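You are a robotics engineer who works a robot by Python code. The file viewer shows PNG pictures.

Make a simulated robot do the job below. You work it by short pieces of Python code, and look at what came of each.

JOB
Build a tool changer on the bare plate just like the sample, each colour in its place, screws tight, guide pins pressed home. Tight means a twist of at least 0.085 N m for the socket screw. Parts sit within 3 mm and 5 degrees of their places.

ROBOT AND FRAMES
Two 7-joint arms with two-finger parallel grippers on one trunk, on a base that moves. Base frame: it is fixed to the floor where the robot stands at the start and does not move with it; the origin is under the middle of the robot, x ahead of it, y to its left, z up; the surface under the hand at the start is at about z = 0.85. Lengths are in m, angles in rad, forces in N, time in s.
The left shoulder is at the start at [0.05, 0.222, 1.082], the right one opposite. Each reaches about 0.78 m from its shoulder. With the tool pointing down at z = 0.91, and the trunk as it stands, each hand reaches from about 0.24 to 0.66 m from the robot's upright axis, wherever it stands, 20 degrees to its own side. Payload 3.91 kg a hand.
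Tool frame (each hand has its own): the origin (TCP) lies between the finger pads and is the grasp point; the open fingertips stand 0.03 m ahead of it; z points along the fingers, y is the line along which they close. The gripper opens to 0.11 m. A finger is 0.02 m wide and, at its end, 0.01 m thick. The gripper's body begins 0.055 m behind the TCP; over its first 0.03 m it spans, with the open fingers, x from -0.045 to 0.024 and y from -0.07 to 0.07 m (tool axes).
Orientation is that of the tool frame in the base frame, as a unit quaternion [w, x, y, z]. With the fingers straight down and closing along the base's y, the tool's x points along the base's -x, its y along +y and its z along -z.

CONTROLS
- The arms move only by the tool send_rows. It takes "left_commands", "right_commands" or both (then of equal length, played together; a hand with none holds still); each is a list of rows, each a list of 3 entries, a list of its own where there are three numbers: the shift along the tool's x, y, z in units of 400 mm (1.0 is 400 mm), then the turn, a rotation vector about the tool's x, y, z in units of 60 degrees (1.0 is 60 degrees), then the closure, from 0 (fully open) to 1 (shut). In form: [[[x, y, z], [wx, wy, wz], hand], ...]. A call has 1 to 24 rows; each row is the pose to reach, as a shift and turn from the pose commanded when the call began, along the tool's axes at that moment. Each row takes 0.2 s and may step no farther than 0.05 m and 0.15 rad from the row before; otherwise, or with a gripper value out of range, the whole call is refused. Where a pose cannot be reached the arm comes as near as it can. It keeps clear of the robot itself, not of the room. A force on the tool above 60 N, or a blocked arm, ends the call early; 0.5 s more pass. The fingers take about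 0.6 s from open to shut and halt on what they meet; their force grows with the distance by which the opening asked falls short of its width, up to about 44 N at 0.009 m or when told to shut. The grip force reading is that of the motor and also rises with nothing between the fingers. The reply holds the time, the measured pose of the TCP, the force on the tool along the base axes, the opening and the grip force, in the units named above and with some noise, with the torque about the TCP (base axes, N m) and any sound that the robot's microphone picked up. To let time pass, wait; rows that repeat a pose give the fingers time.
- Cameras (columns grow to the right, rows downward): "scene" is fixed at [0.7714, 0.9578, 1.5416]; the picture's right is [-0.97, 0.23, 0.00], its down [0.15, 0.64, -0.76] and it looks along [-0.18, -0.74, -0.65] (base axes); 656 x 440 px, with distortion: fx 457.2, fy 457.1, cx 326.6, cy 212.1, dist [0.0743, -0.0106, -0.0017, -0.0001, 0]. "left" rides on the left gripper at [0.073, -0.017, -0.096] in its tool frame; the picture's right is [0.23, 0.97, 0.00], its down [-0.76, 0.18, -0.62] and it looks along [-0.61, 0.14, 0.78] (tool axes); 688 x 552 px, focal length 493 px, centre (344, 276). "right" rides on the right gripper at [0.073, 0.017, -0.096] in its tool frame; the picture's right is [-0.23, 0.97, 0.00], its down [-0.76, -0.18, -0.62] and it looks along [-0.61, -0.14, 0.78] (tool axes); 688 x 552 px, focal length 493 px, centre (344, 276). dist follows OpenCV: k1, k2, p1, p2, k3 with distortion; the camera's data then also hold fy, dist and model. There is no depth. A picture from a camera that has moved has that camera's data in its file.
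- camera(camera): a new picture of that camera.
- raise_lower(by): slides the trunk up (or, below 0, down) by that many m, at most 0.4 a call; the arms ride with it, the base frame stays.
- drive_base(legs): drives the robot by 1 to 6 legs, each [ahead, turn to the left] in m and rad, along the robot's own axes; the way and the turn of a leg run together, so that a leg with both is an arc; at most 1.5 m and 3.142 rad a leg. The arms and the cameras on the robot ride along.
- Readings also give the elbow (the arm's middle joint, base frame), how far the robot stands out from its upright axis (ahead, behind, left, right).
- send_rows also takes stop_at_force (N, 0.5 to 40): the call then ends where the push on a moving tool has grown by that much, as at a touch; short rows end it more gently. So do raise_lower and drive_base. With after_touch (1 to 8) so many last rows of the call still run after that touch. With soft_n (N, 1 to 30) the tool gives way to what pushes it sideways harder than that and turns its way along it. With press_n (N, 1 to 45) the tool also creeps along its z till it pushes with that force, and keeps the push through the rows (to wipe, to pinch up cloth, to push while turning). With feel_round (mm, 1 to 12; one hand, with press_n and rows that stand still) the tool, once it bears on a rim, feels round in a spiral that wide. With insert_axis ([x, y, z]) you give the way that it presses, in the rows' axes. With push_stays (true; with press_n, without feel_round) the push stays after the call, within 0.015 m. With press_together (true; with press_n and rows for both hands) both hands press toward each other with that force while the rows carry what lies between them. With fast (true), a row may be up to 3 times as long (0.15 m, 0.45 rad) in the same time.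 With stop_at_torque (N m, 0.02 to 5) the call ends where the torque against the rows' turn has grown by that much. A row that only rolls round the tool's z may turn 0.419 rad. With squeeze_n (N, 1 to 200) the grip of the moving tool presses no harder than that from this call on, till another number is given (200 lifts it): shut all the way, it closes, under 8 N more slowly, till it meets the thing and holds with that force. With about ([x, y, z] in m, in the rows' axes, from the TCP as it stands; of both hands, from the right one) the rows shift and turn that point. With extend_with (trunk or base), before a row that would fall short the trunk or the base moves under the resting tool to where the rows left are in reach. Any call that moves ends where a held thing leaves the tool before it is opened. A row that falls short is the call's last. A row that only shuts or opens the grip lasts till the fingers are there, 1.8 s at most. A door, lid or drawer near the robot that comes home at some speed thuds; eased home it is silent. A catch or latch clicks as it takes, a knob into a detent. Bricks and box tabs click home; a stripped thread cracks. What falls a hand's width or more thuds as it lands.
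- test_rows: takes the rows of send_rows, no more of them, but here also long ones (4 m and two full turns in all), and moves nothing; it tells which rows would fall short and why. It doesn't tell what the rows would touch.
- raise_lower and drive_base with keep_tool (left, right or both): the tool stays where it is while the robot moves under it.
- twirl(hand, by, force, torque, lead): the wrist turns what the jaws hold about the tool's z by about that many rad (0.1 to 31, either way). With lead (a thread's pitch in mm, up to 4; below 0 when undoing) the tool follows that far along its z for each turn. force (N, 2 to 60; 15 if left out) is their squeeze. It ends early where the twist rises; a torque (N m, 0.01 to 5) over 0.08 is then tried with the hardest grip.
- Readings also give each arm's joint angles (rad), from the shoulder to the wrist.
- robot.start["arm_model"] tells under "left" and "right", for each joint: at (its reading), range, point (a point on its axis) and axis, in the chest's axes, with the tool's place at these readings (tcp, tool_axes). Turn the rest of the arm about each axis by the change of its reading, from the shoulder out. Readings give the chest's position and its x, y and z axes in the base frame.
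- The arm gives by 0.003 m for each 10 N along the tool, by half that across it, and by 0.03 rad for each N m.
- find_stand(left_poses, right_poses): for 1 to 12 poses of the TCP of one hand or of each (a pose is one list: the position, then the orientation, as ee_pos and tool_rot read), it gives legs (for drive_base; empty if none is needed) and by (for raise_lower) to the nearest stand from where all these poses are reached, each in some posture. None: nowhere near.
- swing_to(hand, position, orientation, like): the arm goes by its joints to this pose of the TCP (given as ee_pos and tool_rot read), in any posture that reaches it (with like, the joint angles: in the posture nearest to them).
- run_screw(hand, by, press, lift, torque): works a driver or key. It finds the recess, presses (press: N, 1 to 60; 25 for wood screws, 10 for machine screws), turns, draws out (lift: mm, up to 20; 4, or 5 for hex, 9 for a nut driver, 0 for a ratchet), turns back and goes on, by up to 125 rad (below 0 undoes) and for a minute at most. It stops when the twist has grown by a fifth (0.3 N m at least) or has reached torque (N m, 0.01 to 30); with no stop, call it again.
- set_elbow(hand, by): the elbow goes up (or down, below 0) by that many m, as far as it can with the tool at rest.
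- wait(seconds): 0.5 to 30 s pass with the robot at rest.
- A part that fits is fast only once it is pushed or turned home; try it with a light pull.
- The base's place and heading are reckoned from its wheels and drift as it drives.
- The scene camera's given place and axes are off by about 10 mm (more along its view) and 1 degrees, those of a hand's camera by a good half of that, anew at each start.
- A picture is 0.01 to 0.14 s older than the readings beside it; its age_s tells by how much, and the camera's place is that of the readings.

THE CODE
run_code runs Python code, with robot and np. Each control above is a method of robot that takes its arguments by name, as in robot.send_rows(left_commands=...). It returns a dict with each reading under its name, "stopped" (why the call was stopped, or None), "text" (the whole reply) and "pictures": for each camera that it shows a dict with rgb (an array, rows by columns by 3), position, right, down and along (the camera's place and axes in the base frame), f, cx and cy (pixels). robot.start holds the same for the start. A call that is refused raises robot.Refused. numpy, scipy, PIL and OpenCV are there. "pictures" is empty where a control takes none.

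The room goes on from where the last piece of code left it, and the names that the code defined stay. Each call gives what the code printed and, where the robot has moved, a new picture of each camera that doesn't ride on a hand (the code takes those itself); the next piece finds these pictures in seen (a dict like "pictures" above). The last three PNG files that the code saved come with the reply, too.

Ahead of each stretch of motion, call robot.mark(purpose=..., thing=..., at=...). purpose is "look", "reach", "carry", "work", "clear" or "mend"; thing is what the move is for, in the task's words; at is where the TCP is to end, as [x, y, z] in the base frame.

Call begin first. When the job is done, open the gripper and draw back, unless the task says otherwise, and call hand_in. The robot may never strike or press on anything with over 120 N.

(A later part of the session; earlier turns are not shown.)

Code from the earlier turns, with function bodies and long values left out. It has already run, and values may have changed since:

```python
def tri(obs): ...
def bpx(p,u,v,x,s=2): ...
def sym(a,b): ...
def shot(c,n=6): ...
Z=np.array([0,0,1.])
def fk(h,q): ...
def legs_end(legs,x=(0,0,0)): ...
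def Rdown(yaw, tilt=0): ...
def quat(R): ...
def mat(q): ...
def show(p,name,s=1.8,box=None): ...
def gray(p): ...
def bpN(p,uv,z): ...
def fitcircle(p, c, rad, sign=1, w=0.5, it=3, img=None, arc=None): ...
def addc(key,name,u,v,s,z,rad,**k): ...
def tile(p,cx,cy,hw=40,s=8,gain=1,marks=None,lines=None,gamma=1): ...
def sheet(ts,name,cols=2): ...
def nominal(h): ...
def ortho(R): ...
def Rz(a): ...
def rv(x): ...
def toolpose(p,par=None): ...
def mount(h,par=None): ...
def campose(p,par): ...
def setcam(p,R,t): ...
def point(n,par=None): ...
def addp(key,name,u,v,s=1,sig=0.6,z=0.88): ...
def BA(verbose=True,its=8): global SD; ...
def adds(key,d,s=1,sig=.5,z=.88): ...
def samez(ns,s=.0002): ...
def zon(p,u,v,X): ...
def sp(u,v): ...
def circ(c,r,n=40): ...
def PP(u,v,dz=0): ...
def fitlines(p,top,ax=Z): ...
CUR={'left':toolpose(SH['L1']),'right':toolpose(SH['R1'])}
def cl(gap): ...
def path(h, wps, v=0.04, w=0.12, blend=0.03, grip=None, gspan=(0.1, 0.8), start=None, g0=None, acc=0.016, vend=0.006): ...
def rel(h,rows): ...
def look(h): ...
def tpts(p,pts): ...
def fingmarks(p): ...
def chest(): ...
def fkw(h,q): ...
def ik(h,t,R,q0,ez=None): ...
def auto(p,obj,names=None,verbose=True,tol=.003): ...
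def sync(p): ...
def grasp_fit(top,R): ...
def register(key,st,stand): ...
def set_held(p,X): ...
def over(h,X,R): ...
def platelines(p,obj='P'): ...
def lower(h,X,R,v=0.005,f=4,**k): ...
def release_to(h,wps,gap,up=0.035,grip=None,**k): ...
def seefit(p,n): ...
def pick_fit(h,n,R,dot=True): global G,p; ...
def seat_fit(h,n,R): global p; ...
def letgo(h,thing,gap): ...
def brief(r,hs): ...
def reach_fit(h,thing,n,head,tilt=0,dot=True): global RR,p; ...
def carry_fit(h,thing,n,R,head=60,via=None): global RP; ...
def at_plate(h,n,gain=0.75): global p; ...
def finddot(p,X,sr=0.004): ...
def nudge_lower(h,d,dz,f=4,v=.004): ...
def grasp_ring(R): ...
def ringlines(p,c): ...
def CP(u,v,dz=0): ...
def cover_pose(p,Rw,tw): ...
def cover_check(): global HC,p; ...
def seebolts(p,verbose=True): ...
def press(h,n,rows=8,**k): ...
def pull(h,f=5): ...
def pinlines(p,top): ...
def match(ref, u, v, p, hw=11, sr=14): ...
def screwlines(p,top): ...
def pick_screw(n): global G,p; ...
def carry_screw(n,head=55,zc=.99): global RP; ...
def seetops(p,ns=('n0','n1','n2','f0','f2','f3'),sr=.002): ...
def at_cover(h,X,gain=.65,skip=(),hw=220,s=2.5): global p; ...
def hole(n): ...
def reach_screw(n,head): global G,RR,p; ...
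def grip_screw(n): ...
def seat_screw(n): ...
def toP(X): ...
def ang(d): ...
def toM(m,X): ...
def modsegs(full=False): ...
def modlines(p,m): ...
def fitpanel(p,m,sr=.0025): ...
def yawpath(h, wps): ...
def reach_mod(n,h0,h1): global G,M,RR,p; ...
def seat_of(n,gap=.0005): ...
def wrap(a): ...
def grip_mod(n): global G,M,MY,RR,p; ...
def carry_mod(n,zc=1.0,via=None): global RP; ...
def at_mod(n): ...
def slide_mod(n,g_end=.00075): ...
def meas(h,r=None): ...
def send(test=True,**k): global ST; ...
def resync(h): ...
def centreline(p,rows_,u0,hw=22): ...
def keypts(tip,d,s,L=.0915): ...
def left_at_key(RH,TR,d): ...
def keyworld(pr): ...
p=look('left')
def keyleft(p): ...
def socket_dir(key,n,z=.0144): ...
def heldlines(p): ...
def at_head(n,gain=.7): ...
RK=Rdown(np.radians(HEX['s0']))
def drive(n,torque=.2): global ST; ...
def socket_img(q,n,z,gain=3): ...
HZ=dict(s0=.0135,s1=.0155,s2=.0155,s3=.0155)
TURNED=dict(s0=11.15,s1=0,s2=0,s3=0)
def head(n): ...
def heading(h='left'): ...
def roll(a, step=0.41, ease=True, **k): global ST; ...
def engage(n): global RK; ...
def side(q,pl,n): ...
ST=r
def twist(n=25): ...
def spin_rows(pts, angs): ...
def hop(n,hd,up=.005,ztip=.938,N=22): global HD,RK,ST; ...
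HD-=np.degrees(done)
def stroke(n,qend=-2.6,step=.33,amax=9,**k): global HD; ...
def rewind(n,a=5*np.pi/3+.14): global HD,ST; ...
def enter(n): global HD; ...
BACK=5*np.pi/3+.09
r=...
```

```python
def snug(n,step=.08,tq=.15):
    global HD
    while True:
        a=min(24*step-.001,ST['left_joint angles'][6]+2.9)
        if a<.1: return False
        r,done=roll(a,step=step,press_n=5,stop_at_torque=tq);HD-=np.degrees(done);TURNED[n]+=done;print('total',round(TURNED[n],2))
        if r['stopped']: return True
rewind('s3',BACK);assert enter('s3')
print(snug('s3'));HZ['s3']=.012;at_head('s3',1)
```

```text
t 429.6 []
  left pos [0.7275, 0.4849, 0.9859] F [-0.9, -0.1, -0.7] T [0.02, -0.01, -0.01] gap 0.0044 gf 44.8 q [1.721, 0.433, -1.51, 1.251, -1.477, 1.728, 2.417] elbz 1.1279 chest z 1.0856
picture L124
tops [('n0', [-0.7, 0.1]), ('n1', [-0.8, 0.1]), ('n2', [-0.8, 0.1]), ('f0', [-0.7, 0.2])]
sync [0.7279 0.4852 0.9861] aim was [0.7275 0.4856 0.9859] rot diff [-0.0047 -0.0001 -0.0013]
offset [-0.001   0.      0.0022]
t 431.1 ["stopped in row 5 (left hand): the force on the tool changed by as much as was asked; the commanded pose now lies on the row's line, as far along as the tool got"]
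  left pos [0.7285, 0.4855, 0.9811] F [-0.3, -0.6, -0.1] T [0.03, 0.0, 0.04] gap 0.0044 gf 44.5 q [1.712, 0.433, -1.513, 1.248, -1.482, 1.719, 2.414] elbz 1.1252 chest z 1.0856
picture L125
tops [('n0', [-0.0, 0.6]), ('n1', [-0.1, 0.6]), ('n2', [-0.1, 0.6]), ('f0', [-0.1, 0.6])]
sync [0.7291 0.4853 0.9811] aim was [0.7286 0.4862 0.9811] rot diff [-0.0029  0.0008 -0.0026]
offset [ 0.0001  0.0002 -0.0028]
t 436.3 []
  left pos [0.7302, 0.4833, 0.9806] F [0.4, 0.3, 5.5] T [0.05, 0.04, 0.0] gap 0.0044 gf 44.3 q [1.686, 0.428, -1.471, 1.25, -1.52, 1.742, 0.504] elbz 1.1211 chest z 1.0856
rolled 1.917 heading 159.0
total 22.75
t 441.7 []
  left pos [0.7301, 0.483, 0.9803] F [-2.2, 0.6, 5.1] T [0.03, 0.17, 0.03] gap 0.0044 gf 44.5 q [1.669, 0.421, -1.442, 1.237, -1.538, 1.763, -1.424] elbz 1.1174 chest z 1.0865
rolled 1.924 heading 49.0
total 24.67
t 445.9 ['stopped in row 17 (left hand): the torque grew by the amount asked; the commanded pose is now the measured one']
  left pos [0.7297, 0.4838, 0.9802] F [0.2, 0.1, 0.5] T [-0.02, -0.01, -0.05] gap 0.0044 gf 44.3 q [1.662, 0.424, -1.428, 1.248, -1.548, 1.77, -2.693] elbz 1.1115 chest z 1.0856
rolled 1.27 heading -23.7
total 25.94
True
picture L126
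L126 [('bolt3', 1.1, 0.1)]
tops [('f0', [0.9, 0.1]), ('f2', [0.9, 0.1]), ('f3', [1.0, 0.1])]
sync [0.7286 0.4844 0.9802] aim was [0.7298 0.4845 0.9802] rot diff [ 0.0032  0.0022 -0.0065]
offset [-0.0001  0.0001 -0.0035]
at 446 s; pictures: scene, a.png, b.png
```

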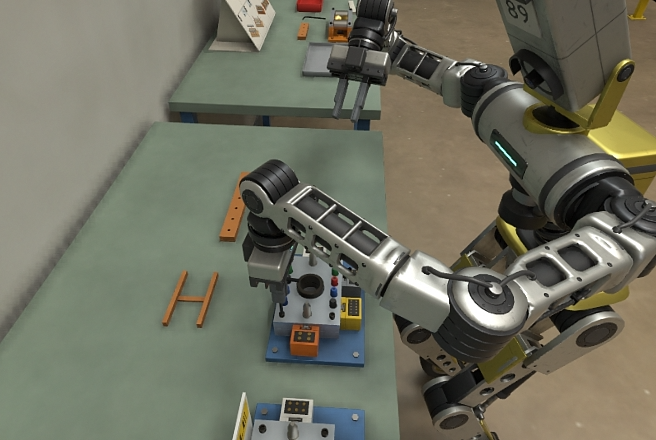

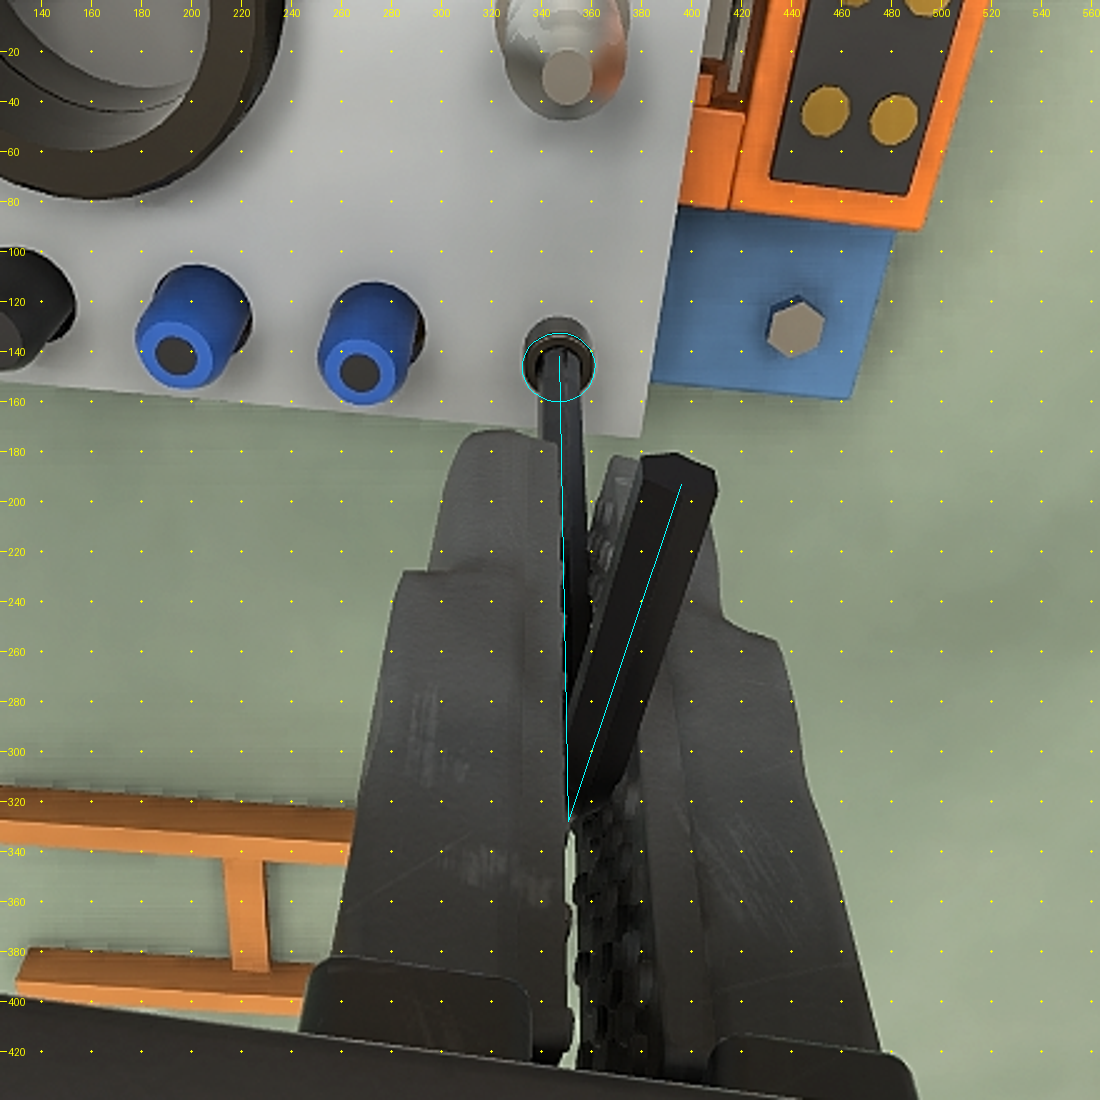

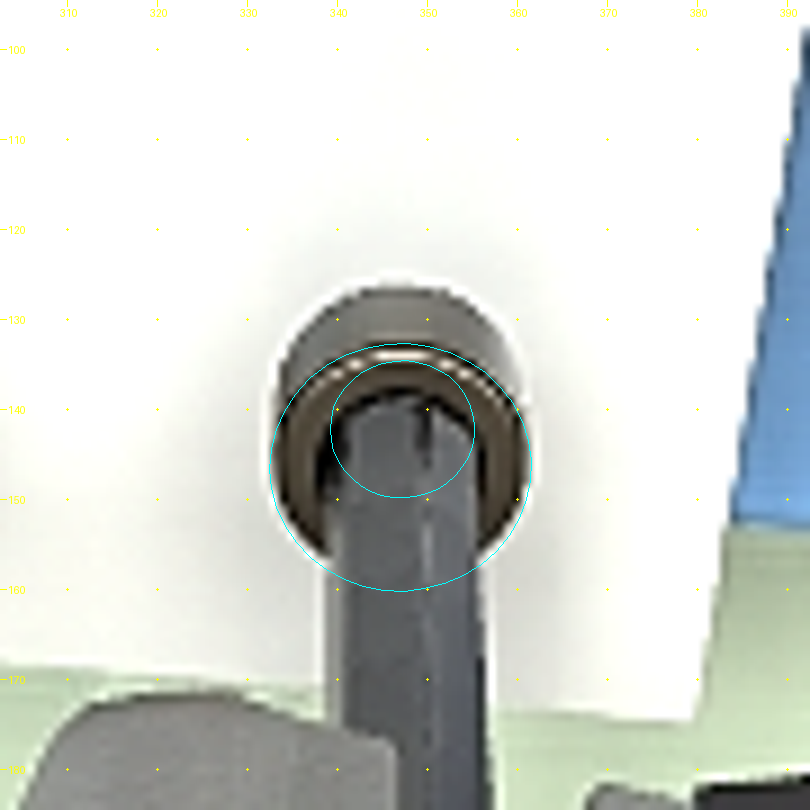

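```python
r,done=roll(.27,step=.02,stop_at_torque=.18);HD-=np.degrees(done)
```

```text
t 447.6 ['stopped in row 5 (left hand): the torque grew by the amount asked; the commanded pose is now the measured one']
  left pos [0.7293, 0.4843, 0.9807] F [0.9, 0.1, -0.4] T [0.04, 0.03, 0.14] gap 0.0044 gf 44.2 q [1.66, 0.424, -1.428, 1.248, -1.55, 1.77, -2.765] elbz 1.1115 chest z 1.0857
rolled 0.074 heading -28.0
at 448 s; pictures: scene
```

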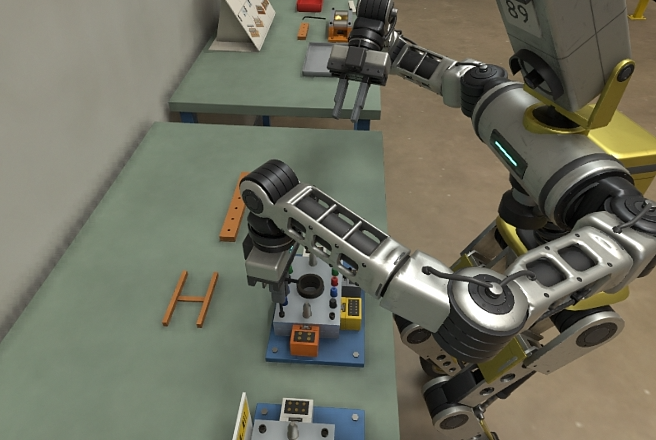

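```python
print(HD,heading());HD=heading()
hop('s2',250,ztip=.932);robot.mark(purpose="work",thing="socket screw",at=over('left',head('s2')-.007*Z,RK).tolist());print(enter('s2'))
```

```text
-27.786921227815274 -27.967730173753278
23 [-0.06 -0.06 -0.06 -0.13 -0.33 -0.61 -0.9  -1.18 -1.46 -1.75 -2.03 -2.31
 -2.6  -2.88 -3.16 -3.45 -3.73 -4.01 -4.3  -4.58 -4.78 -4.85 -4.85] [0.981 0.985 0.993 1.    1.006 1.008 1.009 1.009 1.009 1.009 1.009 1.009
 1.009 1.009 1.009 1.009 1.009 1.009 1.009 1.008 1.004 0.997 0.992]
row 5 steps farther than a row can; nothing moved
t 452.6 []
  left pos [0.6917, 0.365, 0.9909] F [-0.5, 0.2, 0.2] T [-0.01, 0.01, 0.01] gap 0.0044 gf 44.3 q [1.738, 0.154, -1.504, 1.192, -1.45, 1.719, 2.307] elbz 1.139 chest z 1.0857
picture L127
L127 [('bolt0', -0.2, 0.2)]
tops [('f0', [-0.4, 0.0])]
sync [0.6924 0.3651 0.9911] aim was [0.6931 0.3661 0.9922] rot diff [ 0.001   0.0001 -0.004 ]
offset [-0.0007 -0.001   0.0039]
picture L128
L128 [('bolt0', -0.2, 0.2)]
tops [('f0', [-0.3, 0.0])]
sync [0.6924 0.365  0.9911] aim was [0.6927 0.3654 0.9914] rot diff [ 0.0011  0.     -0.004 ]
offset [-0.0007 -0.001   0.0038]
t 454.5 ["stopped in row 6 (left hand): the force on the tool changed by as much as was asked; the commanded pose now lies on the row's line, as far along as the tool got"]
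  left pos [0.6932, 0.3651, 0.9846] F [-0.2, -1.0, 0.9] T [-0.06, -0.03, -0.01] gap 0.0044 gf 44.0 q [1.726, 0.161, -1.51, 1.199, -1.457, 1.707, 2.307] elbz 1.1309 chest z 1.0857
picture L129
L129 [('bolt0', -0.8, -0.0)]
tops [('n0', [-0.4, 0.1]), ('f0', [-0.1, 0.0])]
sync [0.6933 0.3661 0.9842] aim was [0.6932 0.3658 0.9846] rot diff [ 0.0015  0.0005 -0.0046]
offset [ 0.0001  0.0001 -0.003 ]
True
at 454 s; pictures: scene, a.png, b.png
```

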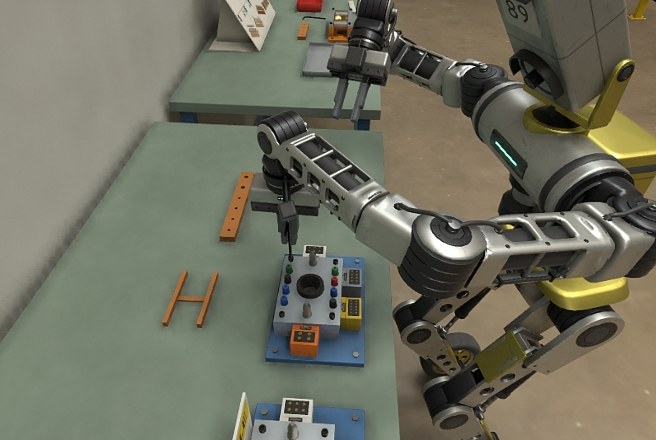

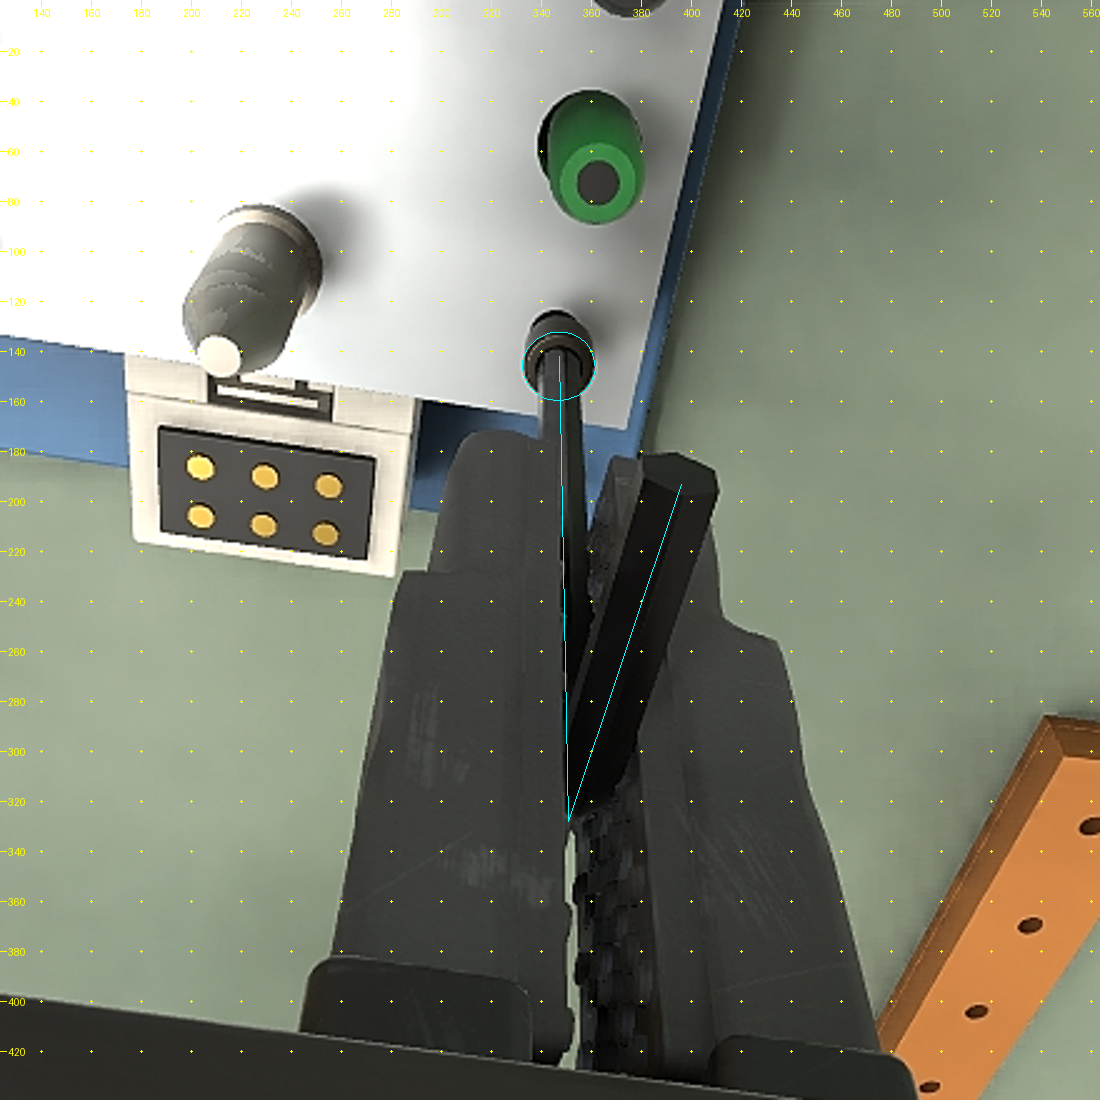

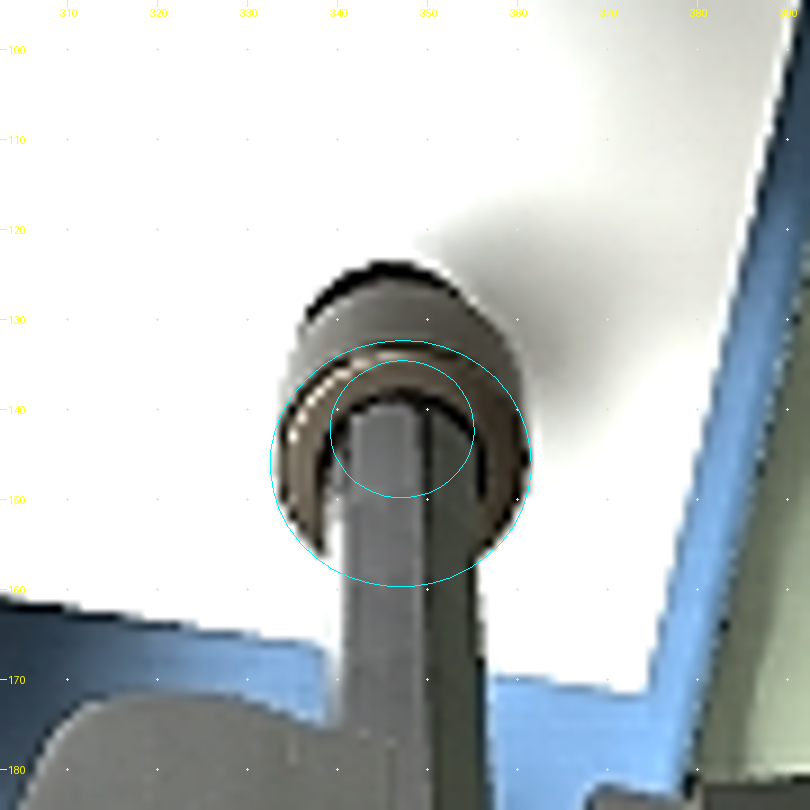

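```python
import io,contextlib
def quiet(f,*a,**k):
    b=io.StringIO()
    try:
        with contextlib.redirect_stdout(b): return f(*a,**k)
    finally: print('\n'.join(l[:170] for l in b.getvalue().split('\n') if l.startswith(('t ','  left','offset','total','touch','sync'))))
for i in range(3):
    r=quiet(stroke,'s2',qend=-2.7);assert not r['stopped']
    quiet(rewind,'s2',BACK);assert quiet(enter,'s2')
```

```text
t 458.3 []
  left pos [0.6917, 0.3662, 0.9835] F [-1.4, -1.4, 5.3] T [-0.07, 0.04, 0.03] gap 0.0044 gf 44.1 q [1.672, 0.159, -1.424, 1.204, -1.532, 1.756, -2.686] elbz 1.1197 chest 
total 4.99
t 462.0 []
  left pos [0.6931, 0.3649, 0.9885] F [-0.2, 0.9, -0.4] T [-0.03, 0.0, 0.04] gap 0.0044 gf 44.1 q [1.747, 0.155, -1.527, 1.189, -1.433, 1.705, 2.625] elbz 1.1385 chest z 
sync [0.6933 0.3658 0.9886] aim was [0.6931 0.3655 0.9885] rot diff [0.0048 0.0051 0.0031]
offset [-0.0001  0.      0.0021]
t 463.7 ["stopped in row 5 (left hand): the force on the tool changed by as much as was asked; the commanded pose now lies on the row's line, as far along as the tool got
  left pos [0.693, 0.3661, 0.9834] F [-0.7, -0.7, 0.8] T [-0.04, 0.01, 0.01] gap 0.0044 gf 43.9 q [1.738, 0.166, -1.531, 1.208, -1.44, 1.689, 2.628] elbz 1.1371 chest z 1
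sync [0.6929 0.3666 0.9835] aim was [0.693  0.3668 0.9834] rot diff [-0.0032 -0.0016 -0.0016]
offset [-0.      0.0002 -0.003 ]
t 467.7 []
  left pos [0.692, 0.3661, 0.9822] F [1.9, -1.9, 5.9] T [-0.12, -0.08, 0.04] gap 0.0044 gf 44.6 q [1.672, 0.166, -1.426, 1.222, -1.534, 1.747, -2.683] elbz 1.1164 chest z
total 10.32
t 471.6 []
  left pos [0.6922, 0.367, 0.9884] F [-0.3, 0.3, -0.2] T [0.01, 0.04, 0.0] gap 0.0044 gf 44.2 q [1.751, 0.161, -1.534, 1.196, -1.426, 1.7, 2.621] elbz 1.1385 chest z 1.08
sync [0.6928 0.367  0.988 ] aim was [0.6922 0.3677 0.9884] rot diff [ 0.0033  0.0045 -0.0004]
offset [-0.0005  0.0011  0.0024]
t 472.7 []
  left pos [0.6924, 0.3651, 0.9826] F [0.1, 0.9, 2.8] T [0.0, -0.03, -0.02] gap 0.0044 gf 43.4 q [1.742, 0.159, -1.539, 1.197, -1.435, 1.689, 2.621] elbz 1.1396 chest z 1
sync [0.6931 0.3659 0.9827] aim was [0.693  0.3662 0.9804] rot diff [ 0.0035  0.0034 -0.0029]
offset [-0.0001  0.     -0.0029]
t 476.9 []
  left pos [0.6921, 0.364, 0.9811] F [-0.2, -0.2, 4.8] T [0.03, -0.03, 0.0] gap 0.0044 gf 44.1 q [1.676, 0.15, -1.435, 1.197, -1.531, 1.756, -2.688] elbz 1.1195 chest z 1
total 15.63
t 480.7 []
  left pos [0.6924, 0.3659, 0.9879] F [0.6, -0.2, -0.1] T [0.04, 0.01, 0.03] gap 0.0044 gf 44.2 q [1.751, 0.162, -1.536, 1.199, -1.426, 1.693, 2.628] elbz 1.1375 chest z 
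sync [0.6927 0.3662 0.988 ] aim was [0.6924 0.3666 0.9879] rot diff [-0.0014  0.0024 -0.0024]
offset [-0.0004 -0.      0.0032]
t 482.5 ["stopped in row 5 (left hand): the force on the tool changed by as much as was asked; the commanded pose now lies on the row's line, as far along as the tool got
  left pos [0.693, 0.3655, 0.9816] F [-0.5, -0.8, 1.3] T [-0.03, -0.03, -0.02] gap 0.0044 gf 44.7 q [1.74, 0.164, -1.541, 1.204, -1.433, 1.682, 2.628] elbz 1.1357 chest z
sync [0.6931 0.3663 0.9817] aim was [0.693  0.3662 0.9816] rot diff [-0.0019  0.0027 -0.0022]
offset [-0.0001  0.     -0.003 ]
at 482 s; pictures: scene, a.png, b.png
```

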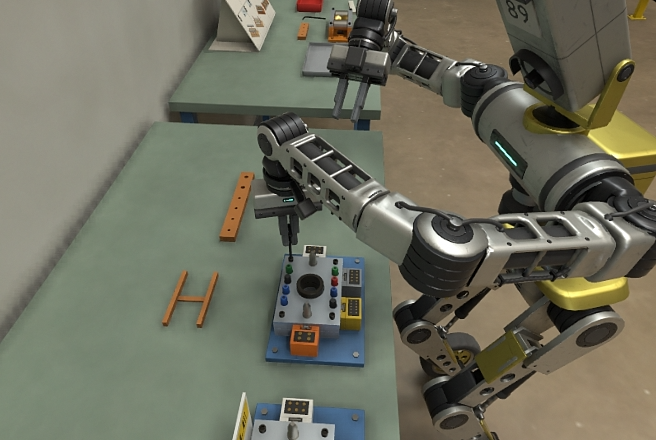

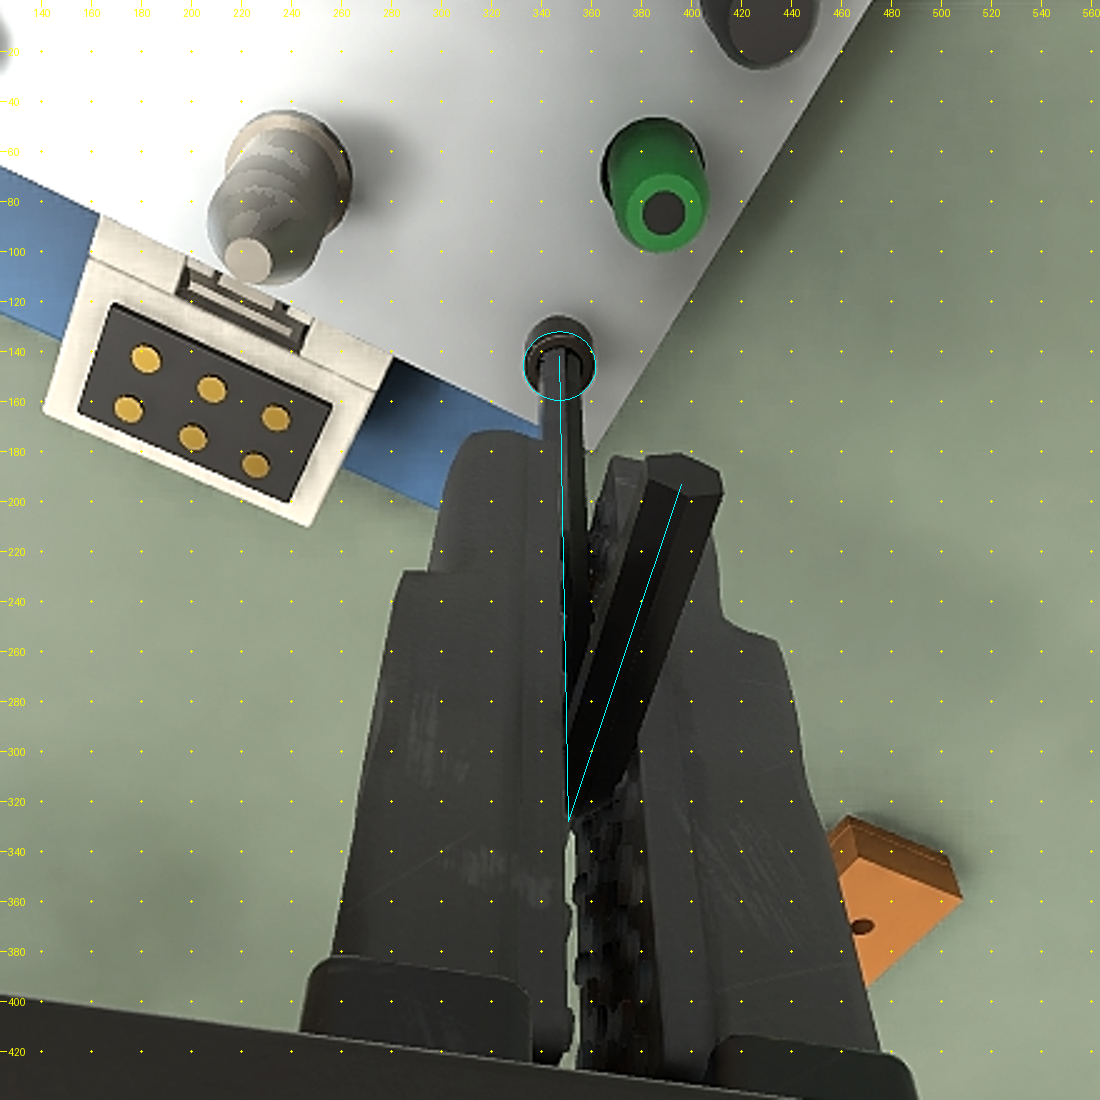

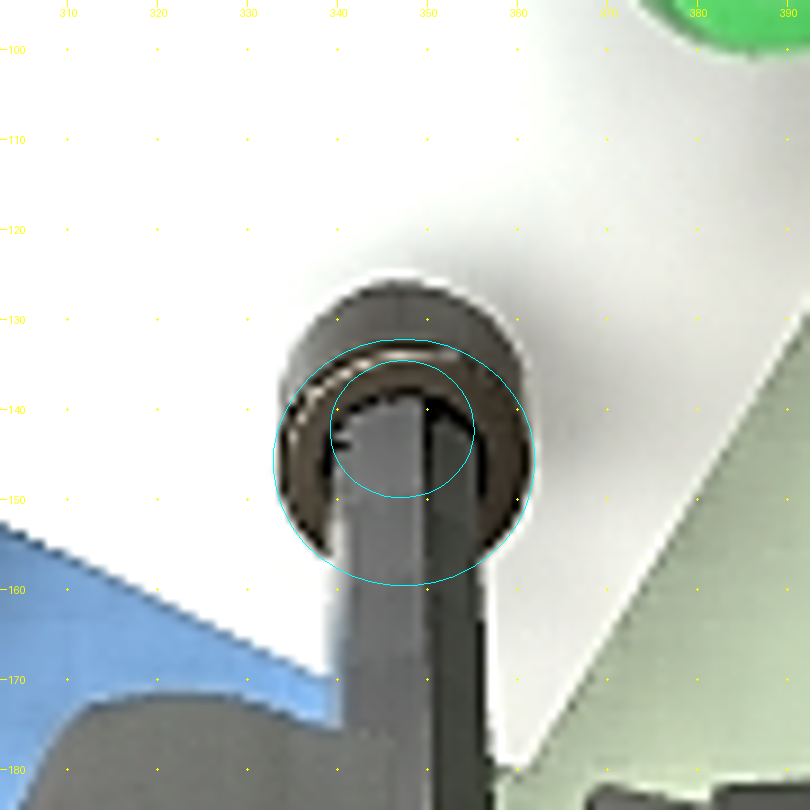

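```python
def finish(n):
    global HD
    r=quiet(stroke,n,qend=-2.7,step=.26);assert not r['stopped']
    quiet(rewind,n,BACK);assert quiet(enter,n)
    r=quiet(stroke,n,amax=24.3-TURNED[n],step=.22)
    if not r['stopped']: print('snug',quiet(snug,n,.08,.13))
    HZ[n]=.0117
finish('s2')
```

```text
t 487.3 []
  left pos [0.6919, 0.3654, 0.9809] F [-0.1, 0.7, 3.5] T [0.1, 0.05, 0.03] gap 0.0044 gf 43.8 q [1.674, 0.15, -1.436, 1.194, -1.527, 1.754, -2.69] elbz 1.1187 chest z 1.0
total 20.95
t 491.1 []
  left pos [0.6941, 0.366, 0.9867] F [0.5, 0.3, -0.2] T [0.01, 0.02, -0.01] gap 0.0044 gf 44.1 q [1.749, 0.155, -1.539, 1.185, -1.424, 1.695, 2.623] elbz 1.1378 chest z 1
sync [0.6939 0.3661 0.9871] aim was [0.6941 0.3667 0.9867] rot diff [0.0015 0.0066 0.0018]
offset [0.0004 0.     0.0032]
t 492.9 ["stopped in row 5 (left hand): the force on the tool changed by as much as was asked; the commanded pose now lies on the row's line, as far along as the tool got
  left pos [0.6927, 0.3653, 0.9801] F [0.1, -0.2, 0.5] T [0.03, -0.04, 0.0] gap 0.0044 gf 43.8 q [1.74, 0.159, -1.543, 1.196, -1.429, 1.686, 2.625] elbz 1.1379 chest z 1.
sync [0.6933 0.366  0.9805] aim was [0.6927 0.3659 0.9801] rot diff [ 0.0012  0.0034 -0.0013]
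offset [ 0.     -0.0001 -0.0034]
t 496.9 []
  left pos [0.6916, 0.3644, 0.9805] F [1.0, -0.7, 4.0] T [-0.01, -0.07, 0.03] gap 0.0044 gf 43.8 q [1.689, 0.159, -1.463, 1.211, -1.51, 1.73, -0.702] elbz 1.1234 chest z 
total 24.3
t 501.4 ['stopped in row 20 (left hand): the torque grew by the amount asked; the commanded pose is now the measured one']
  left pos [0.6931, 0.3664, 0.9798] F [-0.4, 0.5, 0.5] T [0.05, 0.0, 0.02] gap 0.0044 gf 43.8 q [1.676, 0.157, -1.442, 1.206, -1.524, 1.745, -2.194] elbz 1.1203 chest z 1
total 25.79
snug True
at 501 s; pictures: scene, a.png, b.png
```

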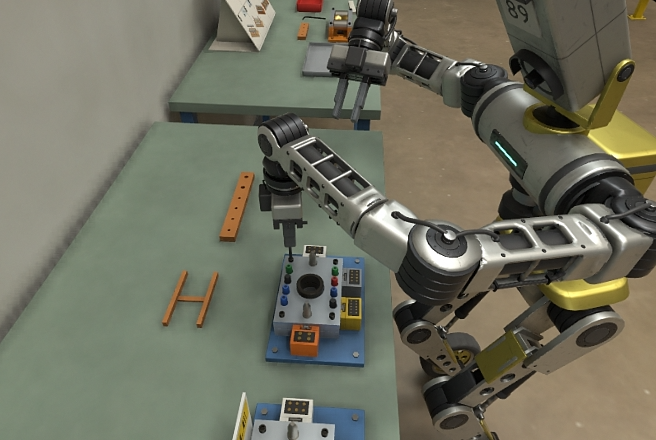

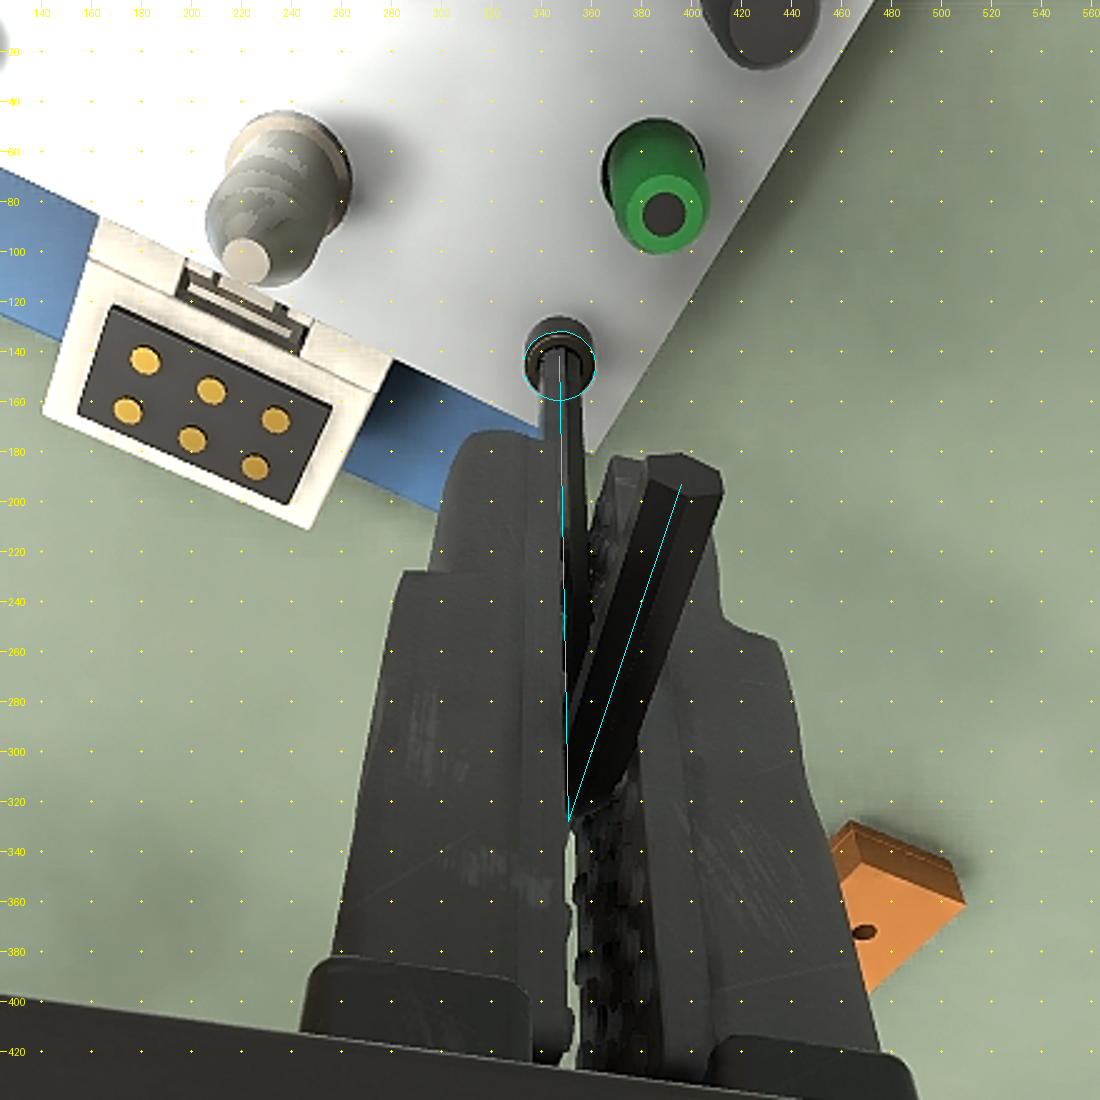

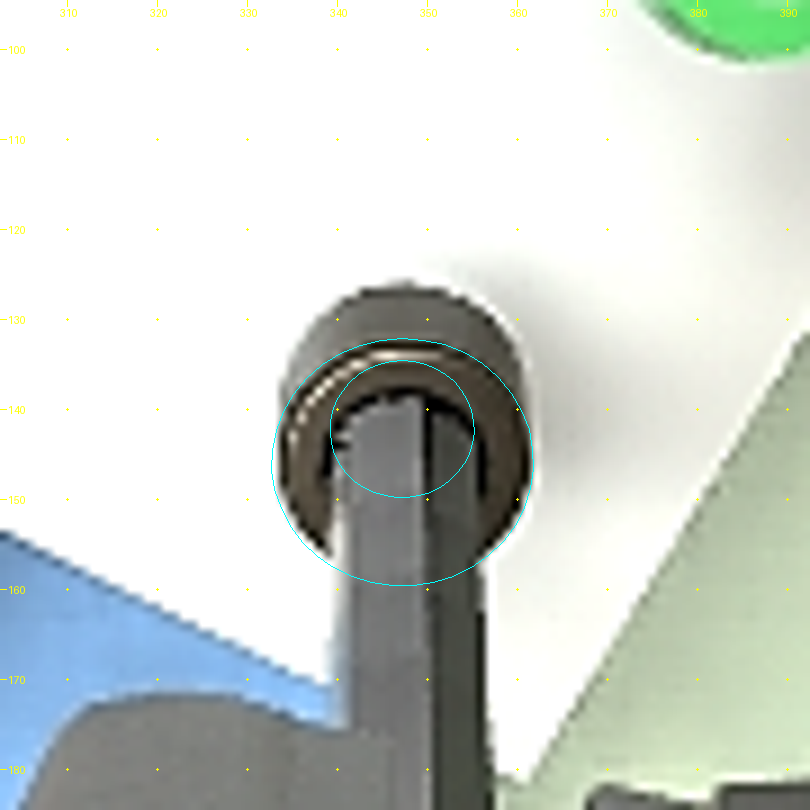

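```python
r,done=roll(.27,step=.02,stop_at_torque=.14);HD-=np.degrees(done)
at_head('s2',1)
pr=look('right');BA(False)
ims=[socket_img(q,n,.0114,2) for q in (p,pr) for n in ('s0','s2','s3')]
sheet(ims,'b.png',3)
```

```text
t 502.6 ['stopped in row 4 (left hand): the torque grew by the amount asked; the commanded pose is now the measured one']
  left pos [0.6931, 0.3664, 0.9798] F [-0.1, -0.2, -0.1] T [0.01, -0.02, 0.04] gap 0.0044 gf 43.9 q [1.676, 0.157, -1.44, 1.206, -1.524, 1.745, -2.238] elbz 1.1203 chest z 1.0857
rolled 0.042 heading -11.2
picture L138
L138 [('bolt2', 0.7, 0.4)]
tops [('f0', [0.8, 0.5]), ('f2', [0.8, 0.6]), ('f3', [0.8, 0.6])]
sync [0.6925 0.3657 0.9802] aim was [0.6931 0.367  0.9798] rot diff [0.0009 0.0015 0.0022]
offset [-0.0001  0.0001 -0.0032]
picture R139
at 503 s; pictures: scene, a.png, b.png
```

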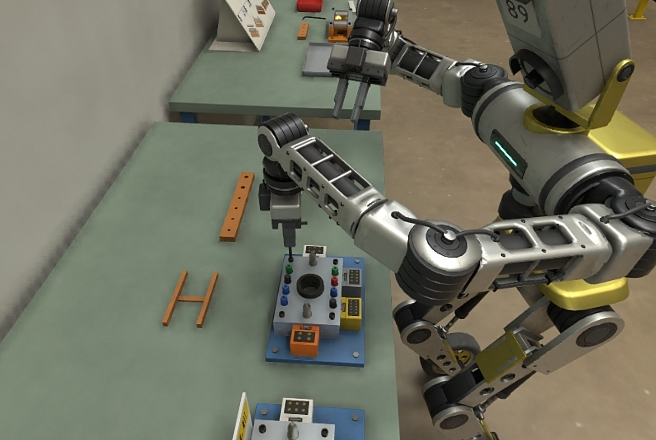

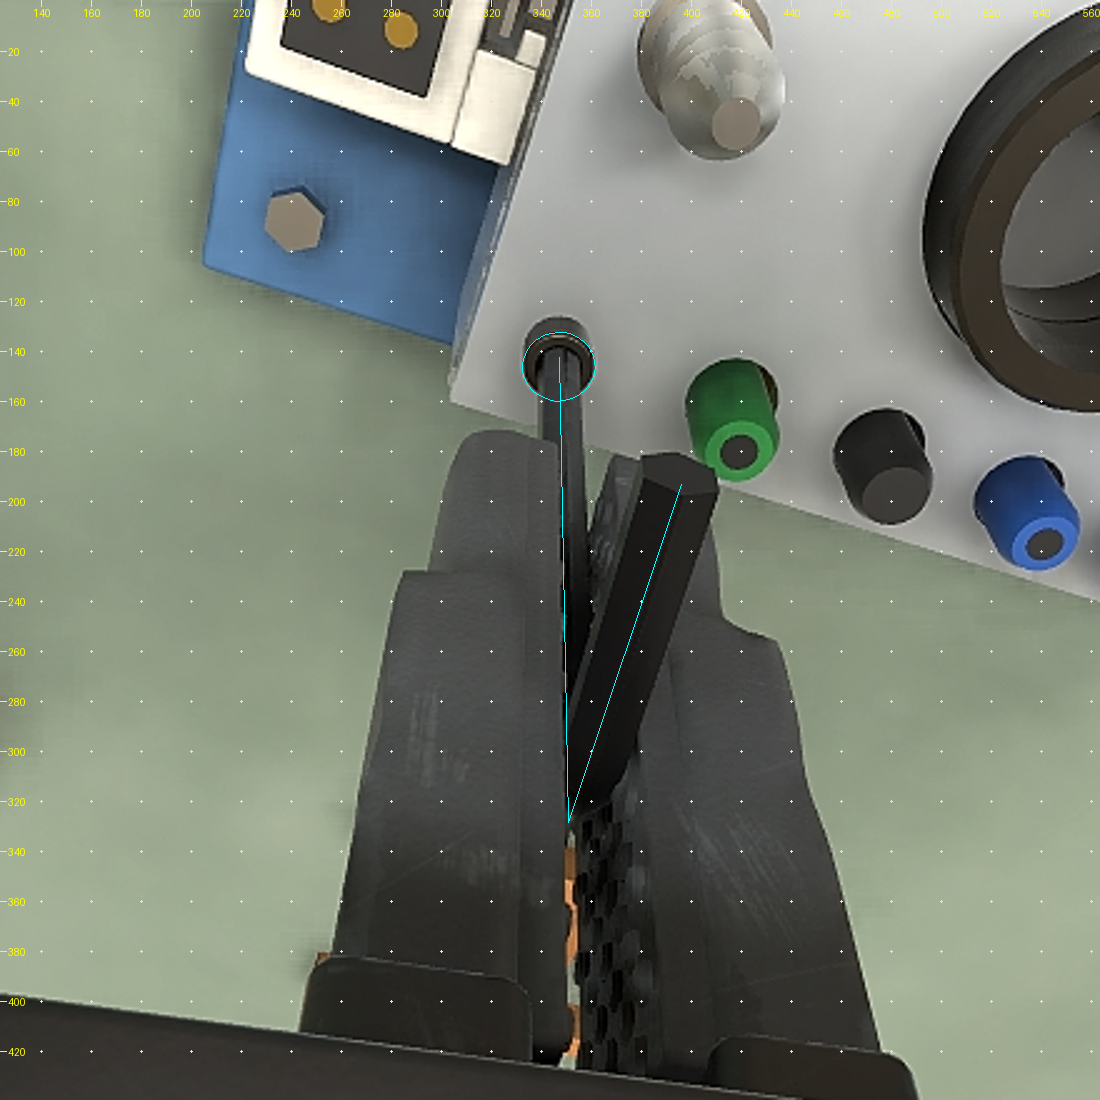

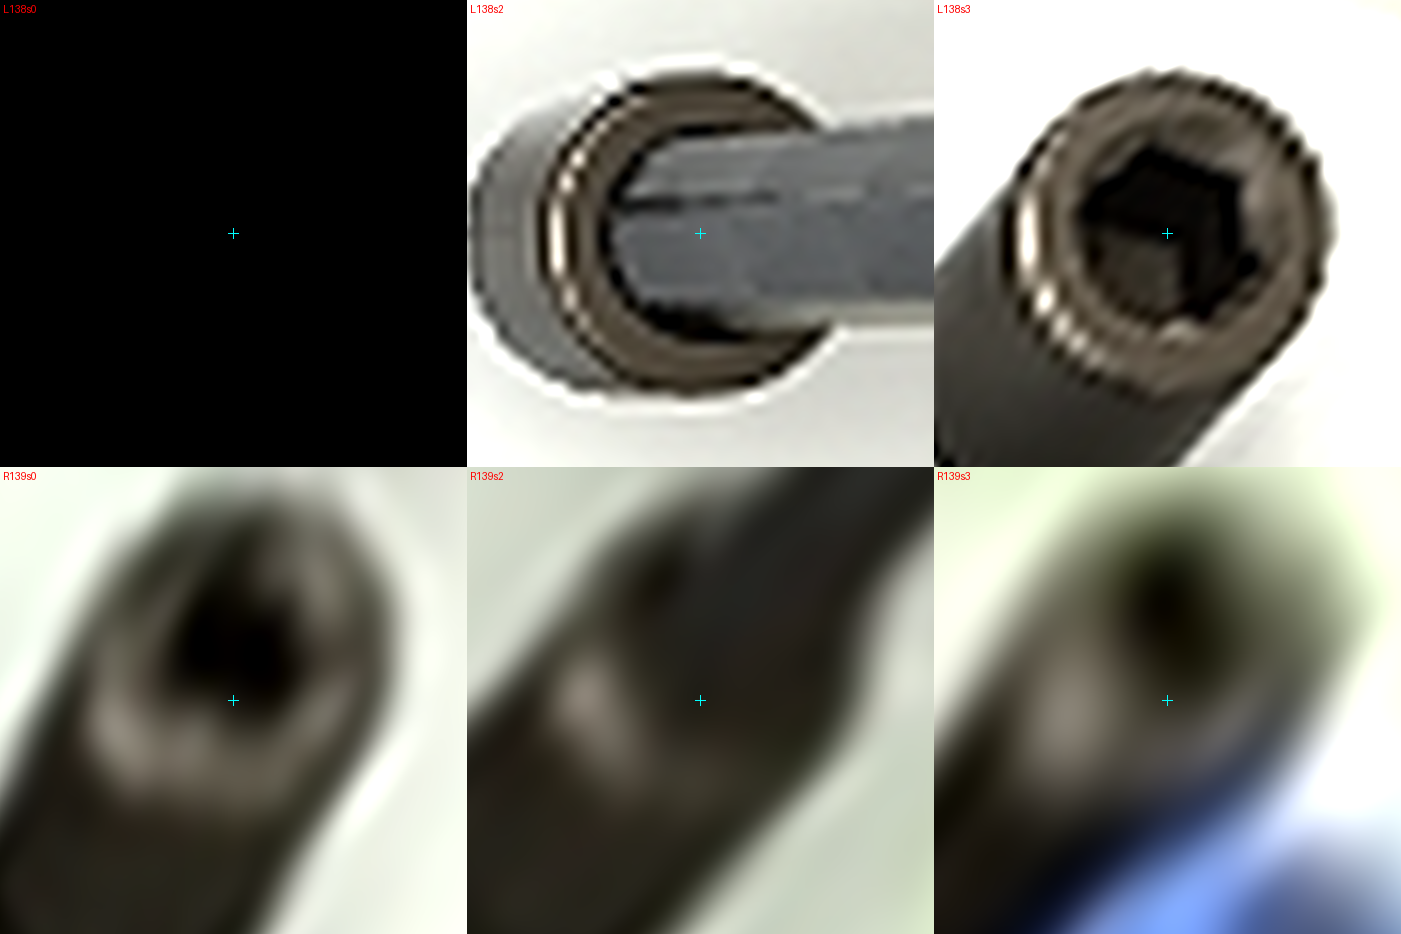

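```python
HD=heading();HZ['s3']=HZ['s2']=.0114
hop('s1',249,ztip=.937);robot.mark(purpose="work",thing="socket screw",at=over('left',head('s1')-.007*Z,RK).tolist());print(quiet(enter,'s1'))
ims=[socket_img(p,n,.0114,2) for n in ('s0','s2','s3')]
sheet(ims,'b.png',3)
```

```text
23 [-0.06 -0.06 -0.06 -0.12 -0.31 -0.58 -0.84 -1.11 -1.37 -1.64 -1.9  -2.17
 -2.43 -2.7  -2.96 -3.23 -3.49 -3.76 -4.02 -4.29 -4.48 -4.54 -4.54] [0.98  0.985 0.993 1.003 1.01  1.013 1.014 1.014 1.014 1.014 1.014 1.014
 1.014 1.014 1.014 1.014 1.014 1.014 1.014 1.012 1.005 0.997 0.992]
row 5 steps farther than a row can; nothing moved
t 507.4 []
  left pos [0.6471, 0.508, 0.9927] F [-0.1, 0.0, 0.0] T [0.03, -0.01, -0.02] gap 0.0044 gf 44.2 q [1.812, 0.665, -1.578, 1.693, -1.361, 1.688, 2.281] elbz 1.1449 chest z 1.0852
picture L140
tops [('f0', [-0.7, -0.8]), ('f2', [-0.6, -0.7]), ('f3', [-0.6, -0.6])]
sync [0.6478 0.5093 0.9924] aim was [0.6487 0.5092 0.9922] rot diff [-0.0026  0.0055  0.0013]
offset [-0.0013 -0.      0.0052]
sync [0.6478 0.5093 0.9924] aim was [0.648  0.5093 0.9924] rot diff [-0.0026  0.0055  0.0013]
offset [-0.0013 -0.      0.0052]
t 509.4 ["stopped in row 6 (left hand): the force on the tool changed by as much as was asked; the commanded pose now lies on the row's line, as far along as the tool got
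  left pos [0.6474, 0.5091, 0.9839] F [0.3, 0.4, 1.2] T [0.02, -0.01, 0.01] gap 0.0044 gf 43.9 q [1.798, 0.667, -1.585, 1.696, -1.375, 1.672, 2.286] elbz 1.1413 chest z 1
sync [0.6487 0.5093 0.9843] aim was [0.6475 0.5097 0.9839] rot diff [-0.0015  0.0004  0.0079]
offset [ 0.0001  0.     -0.0029]
True
at 509 s; pictures: scene, a.png, b.png
```

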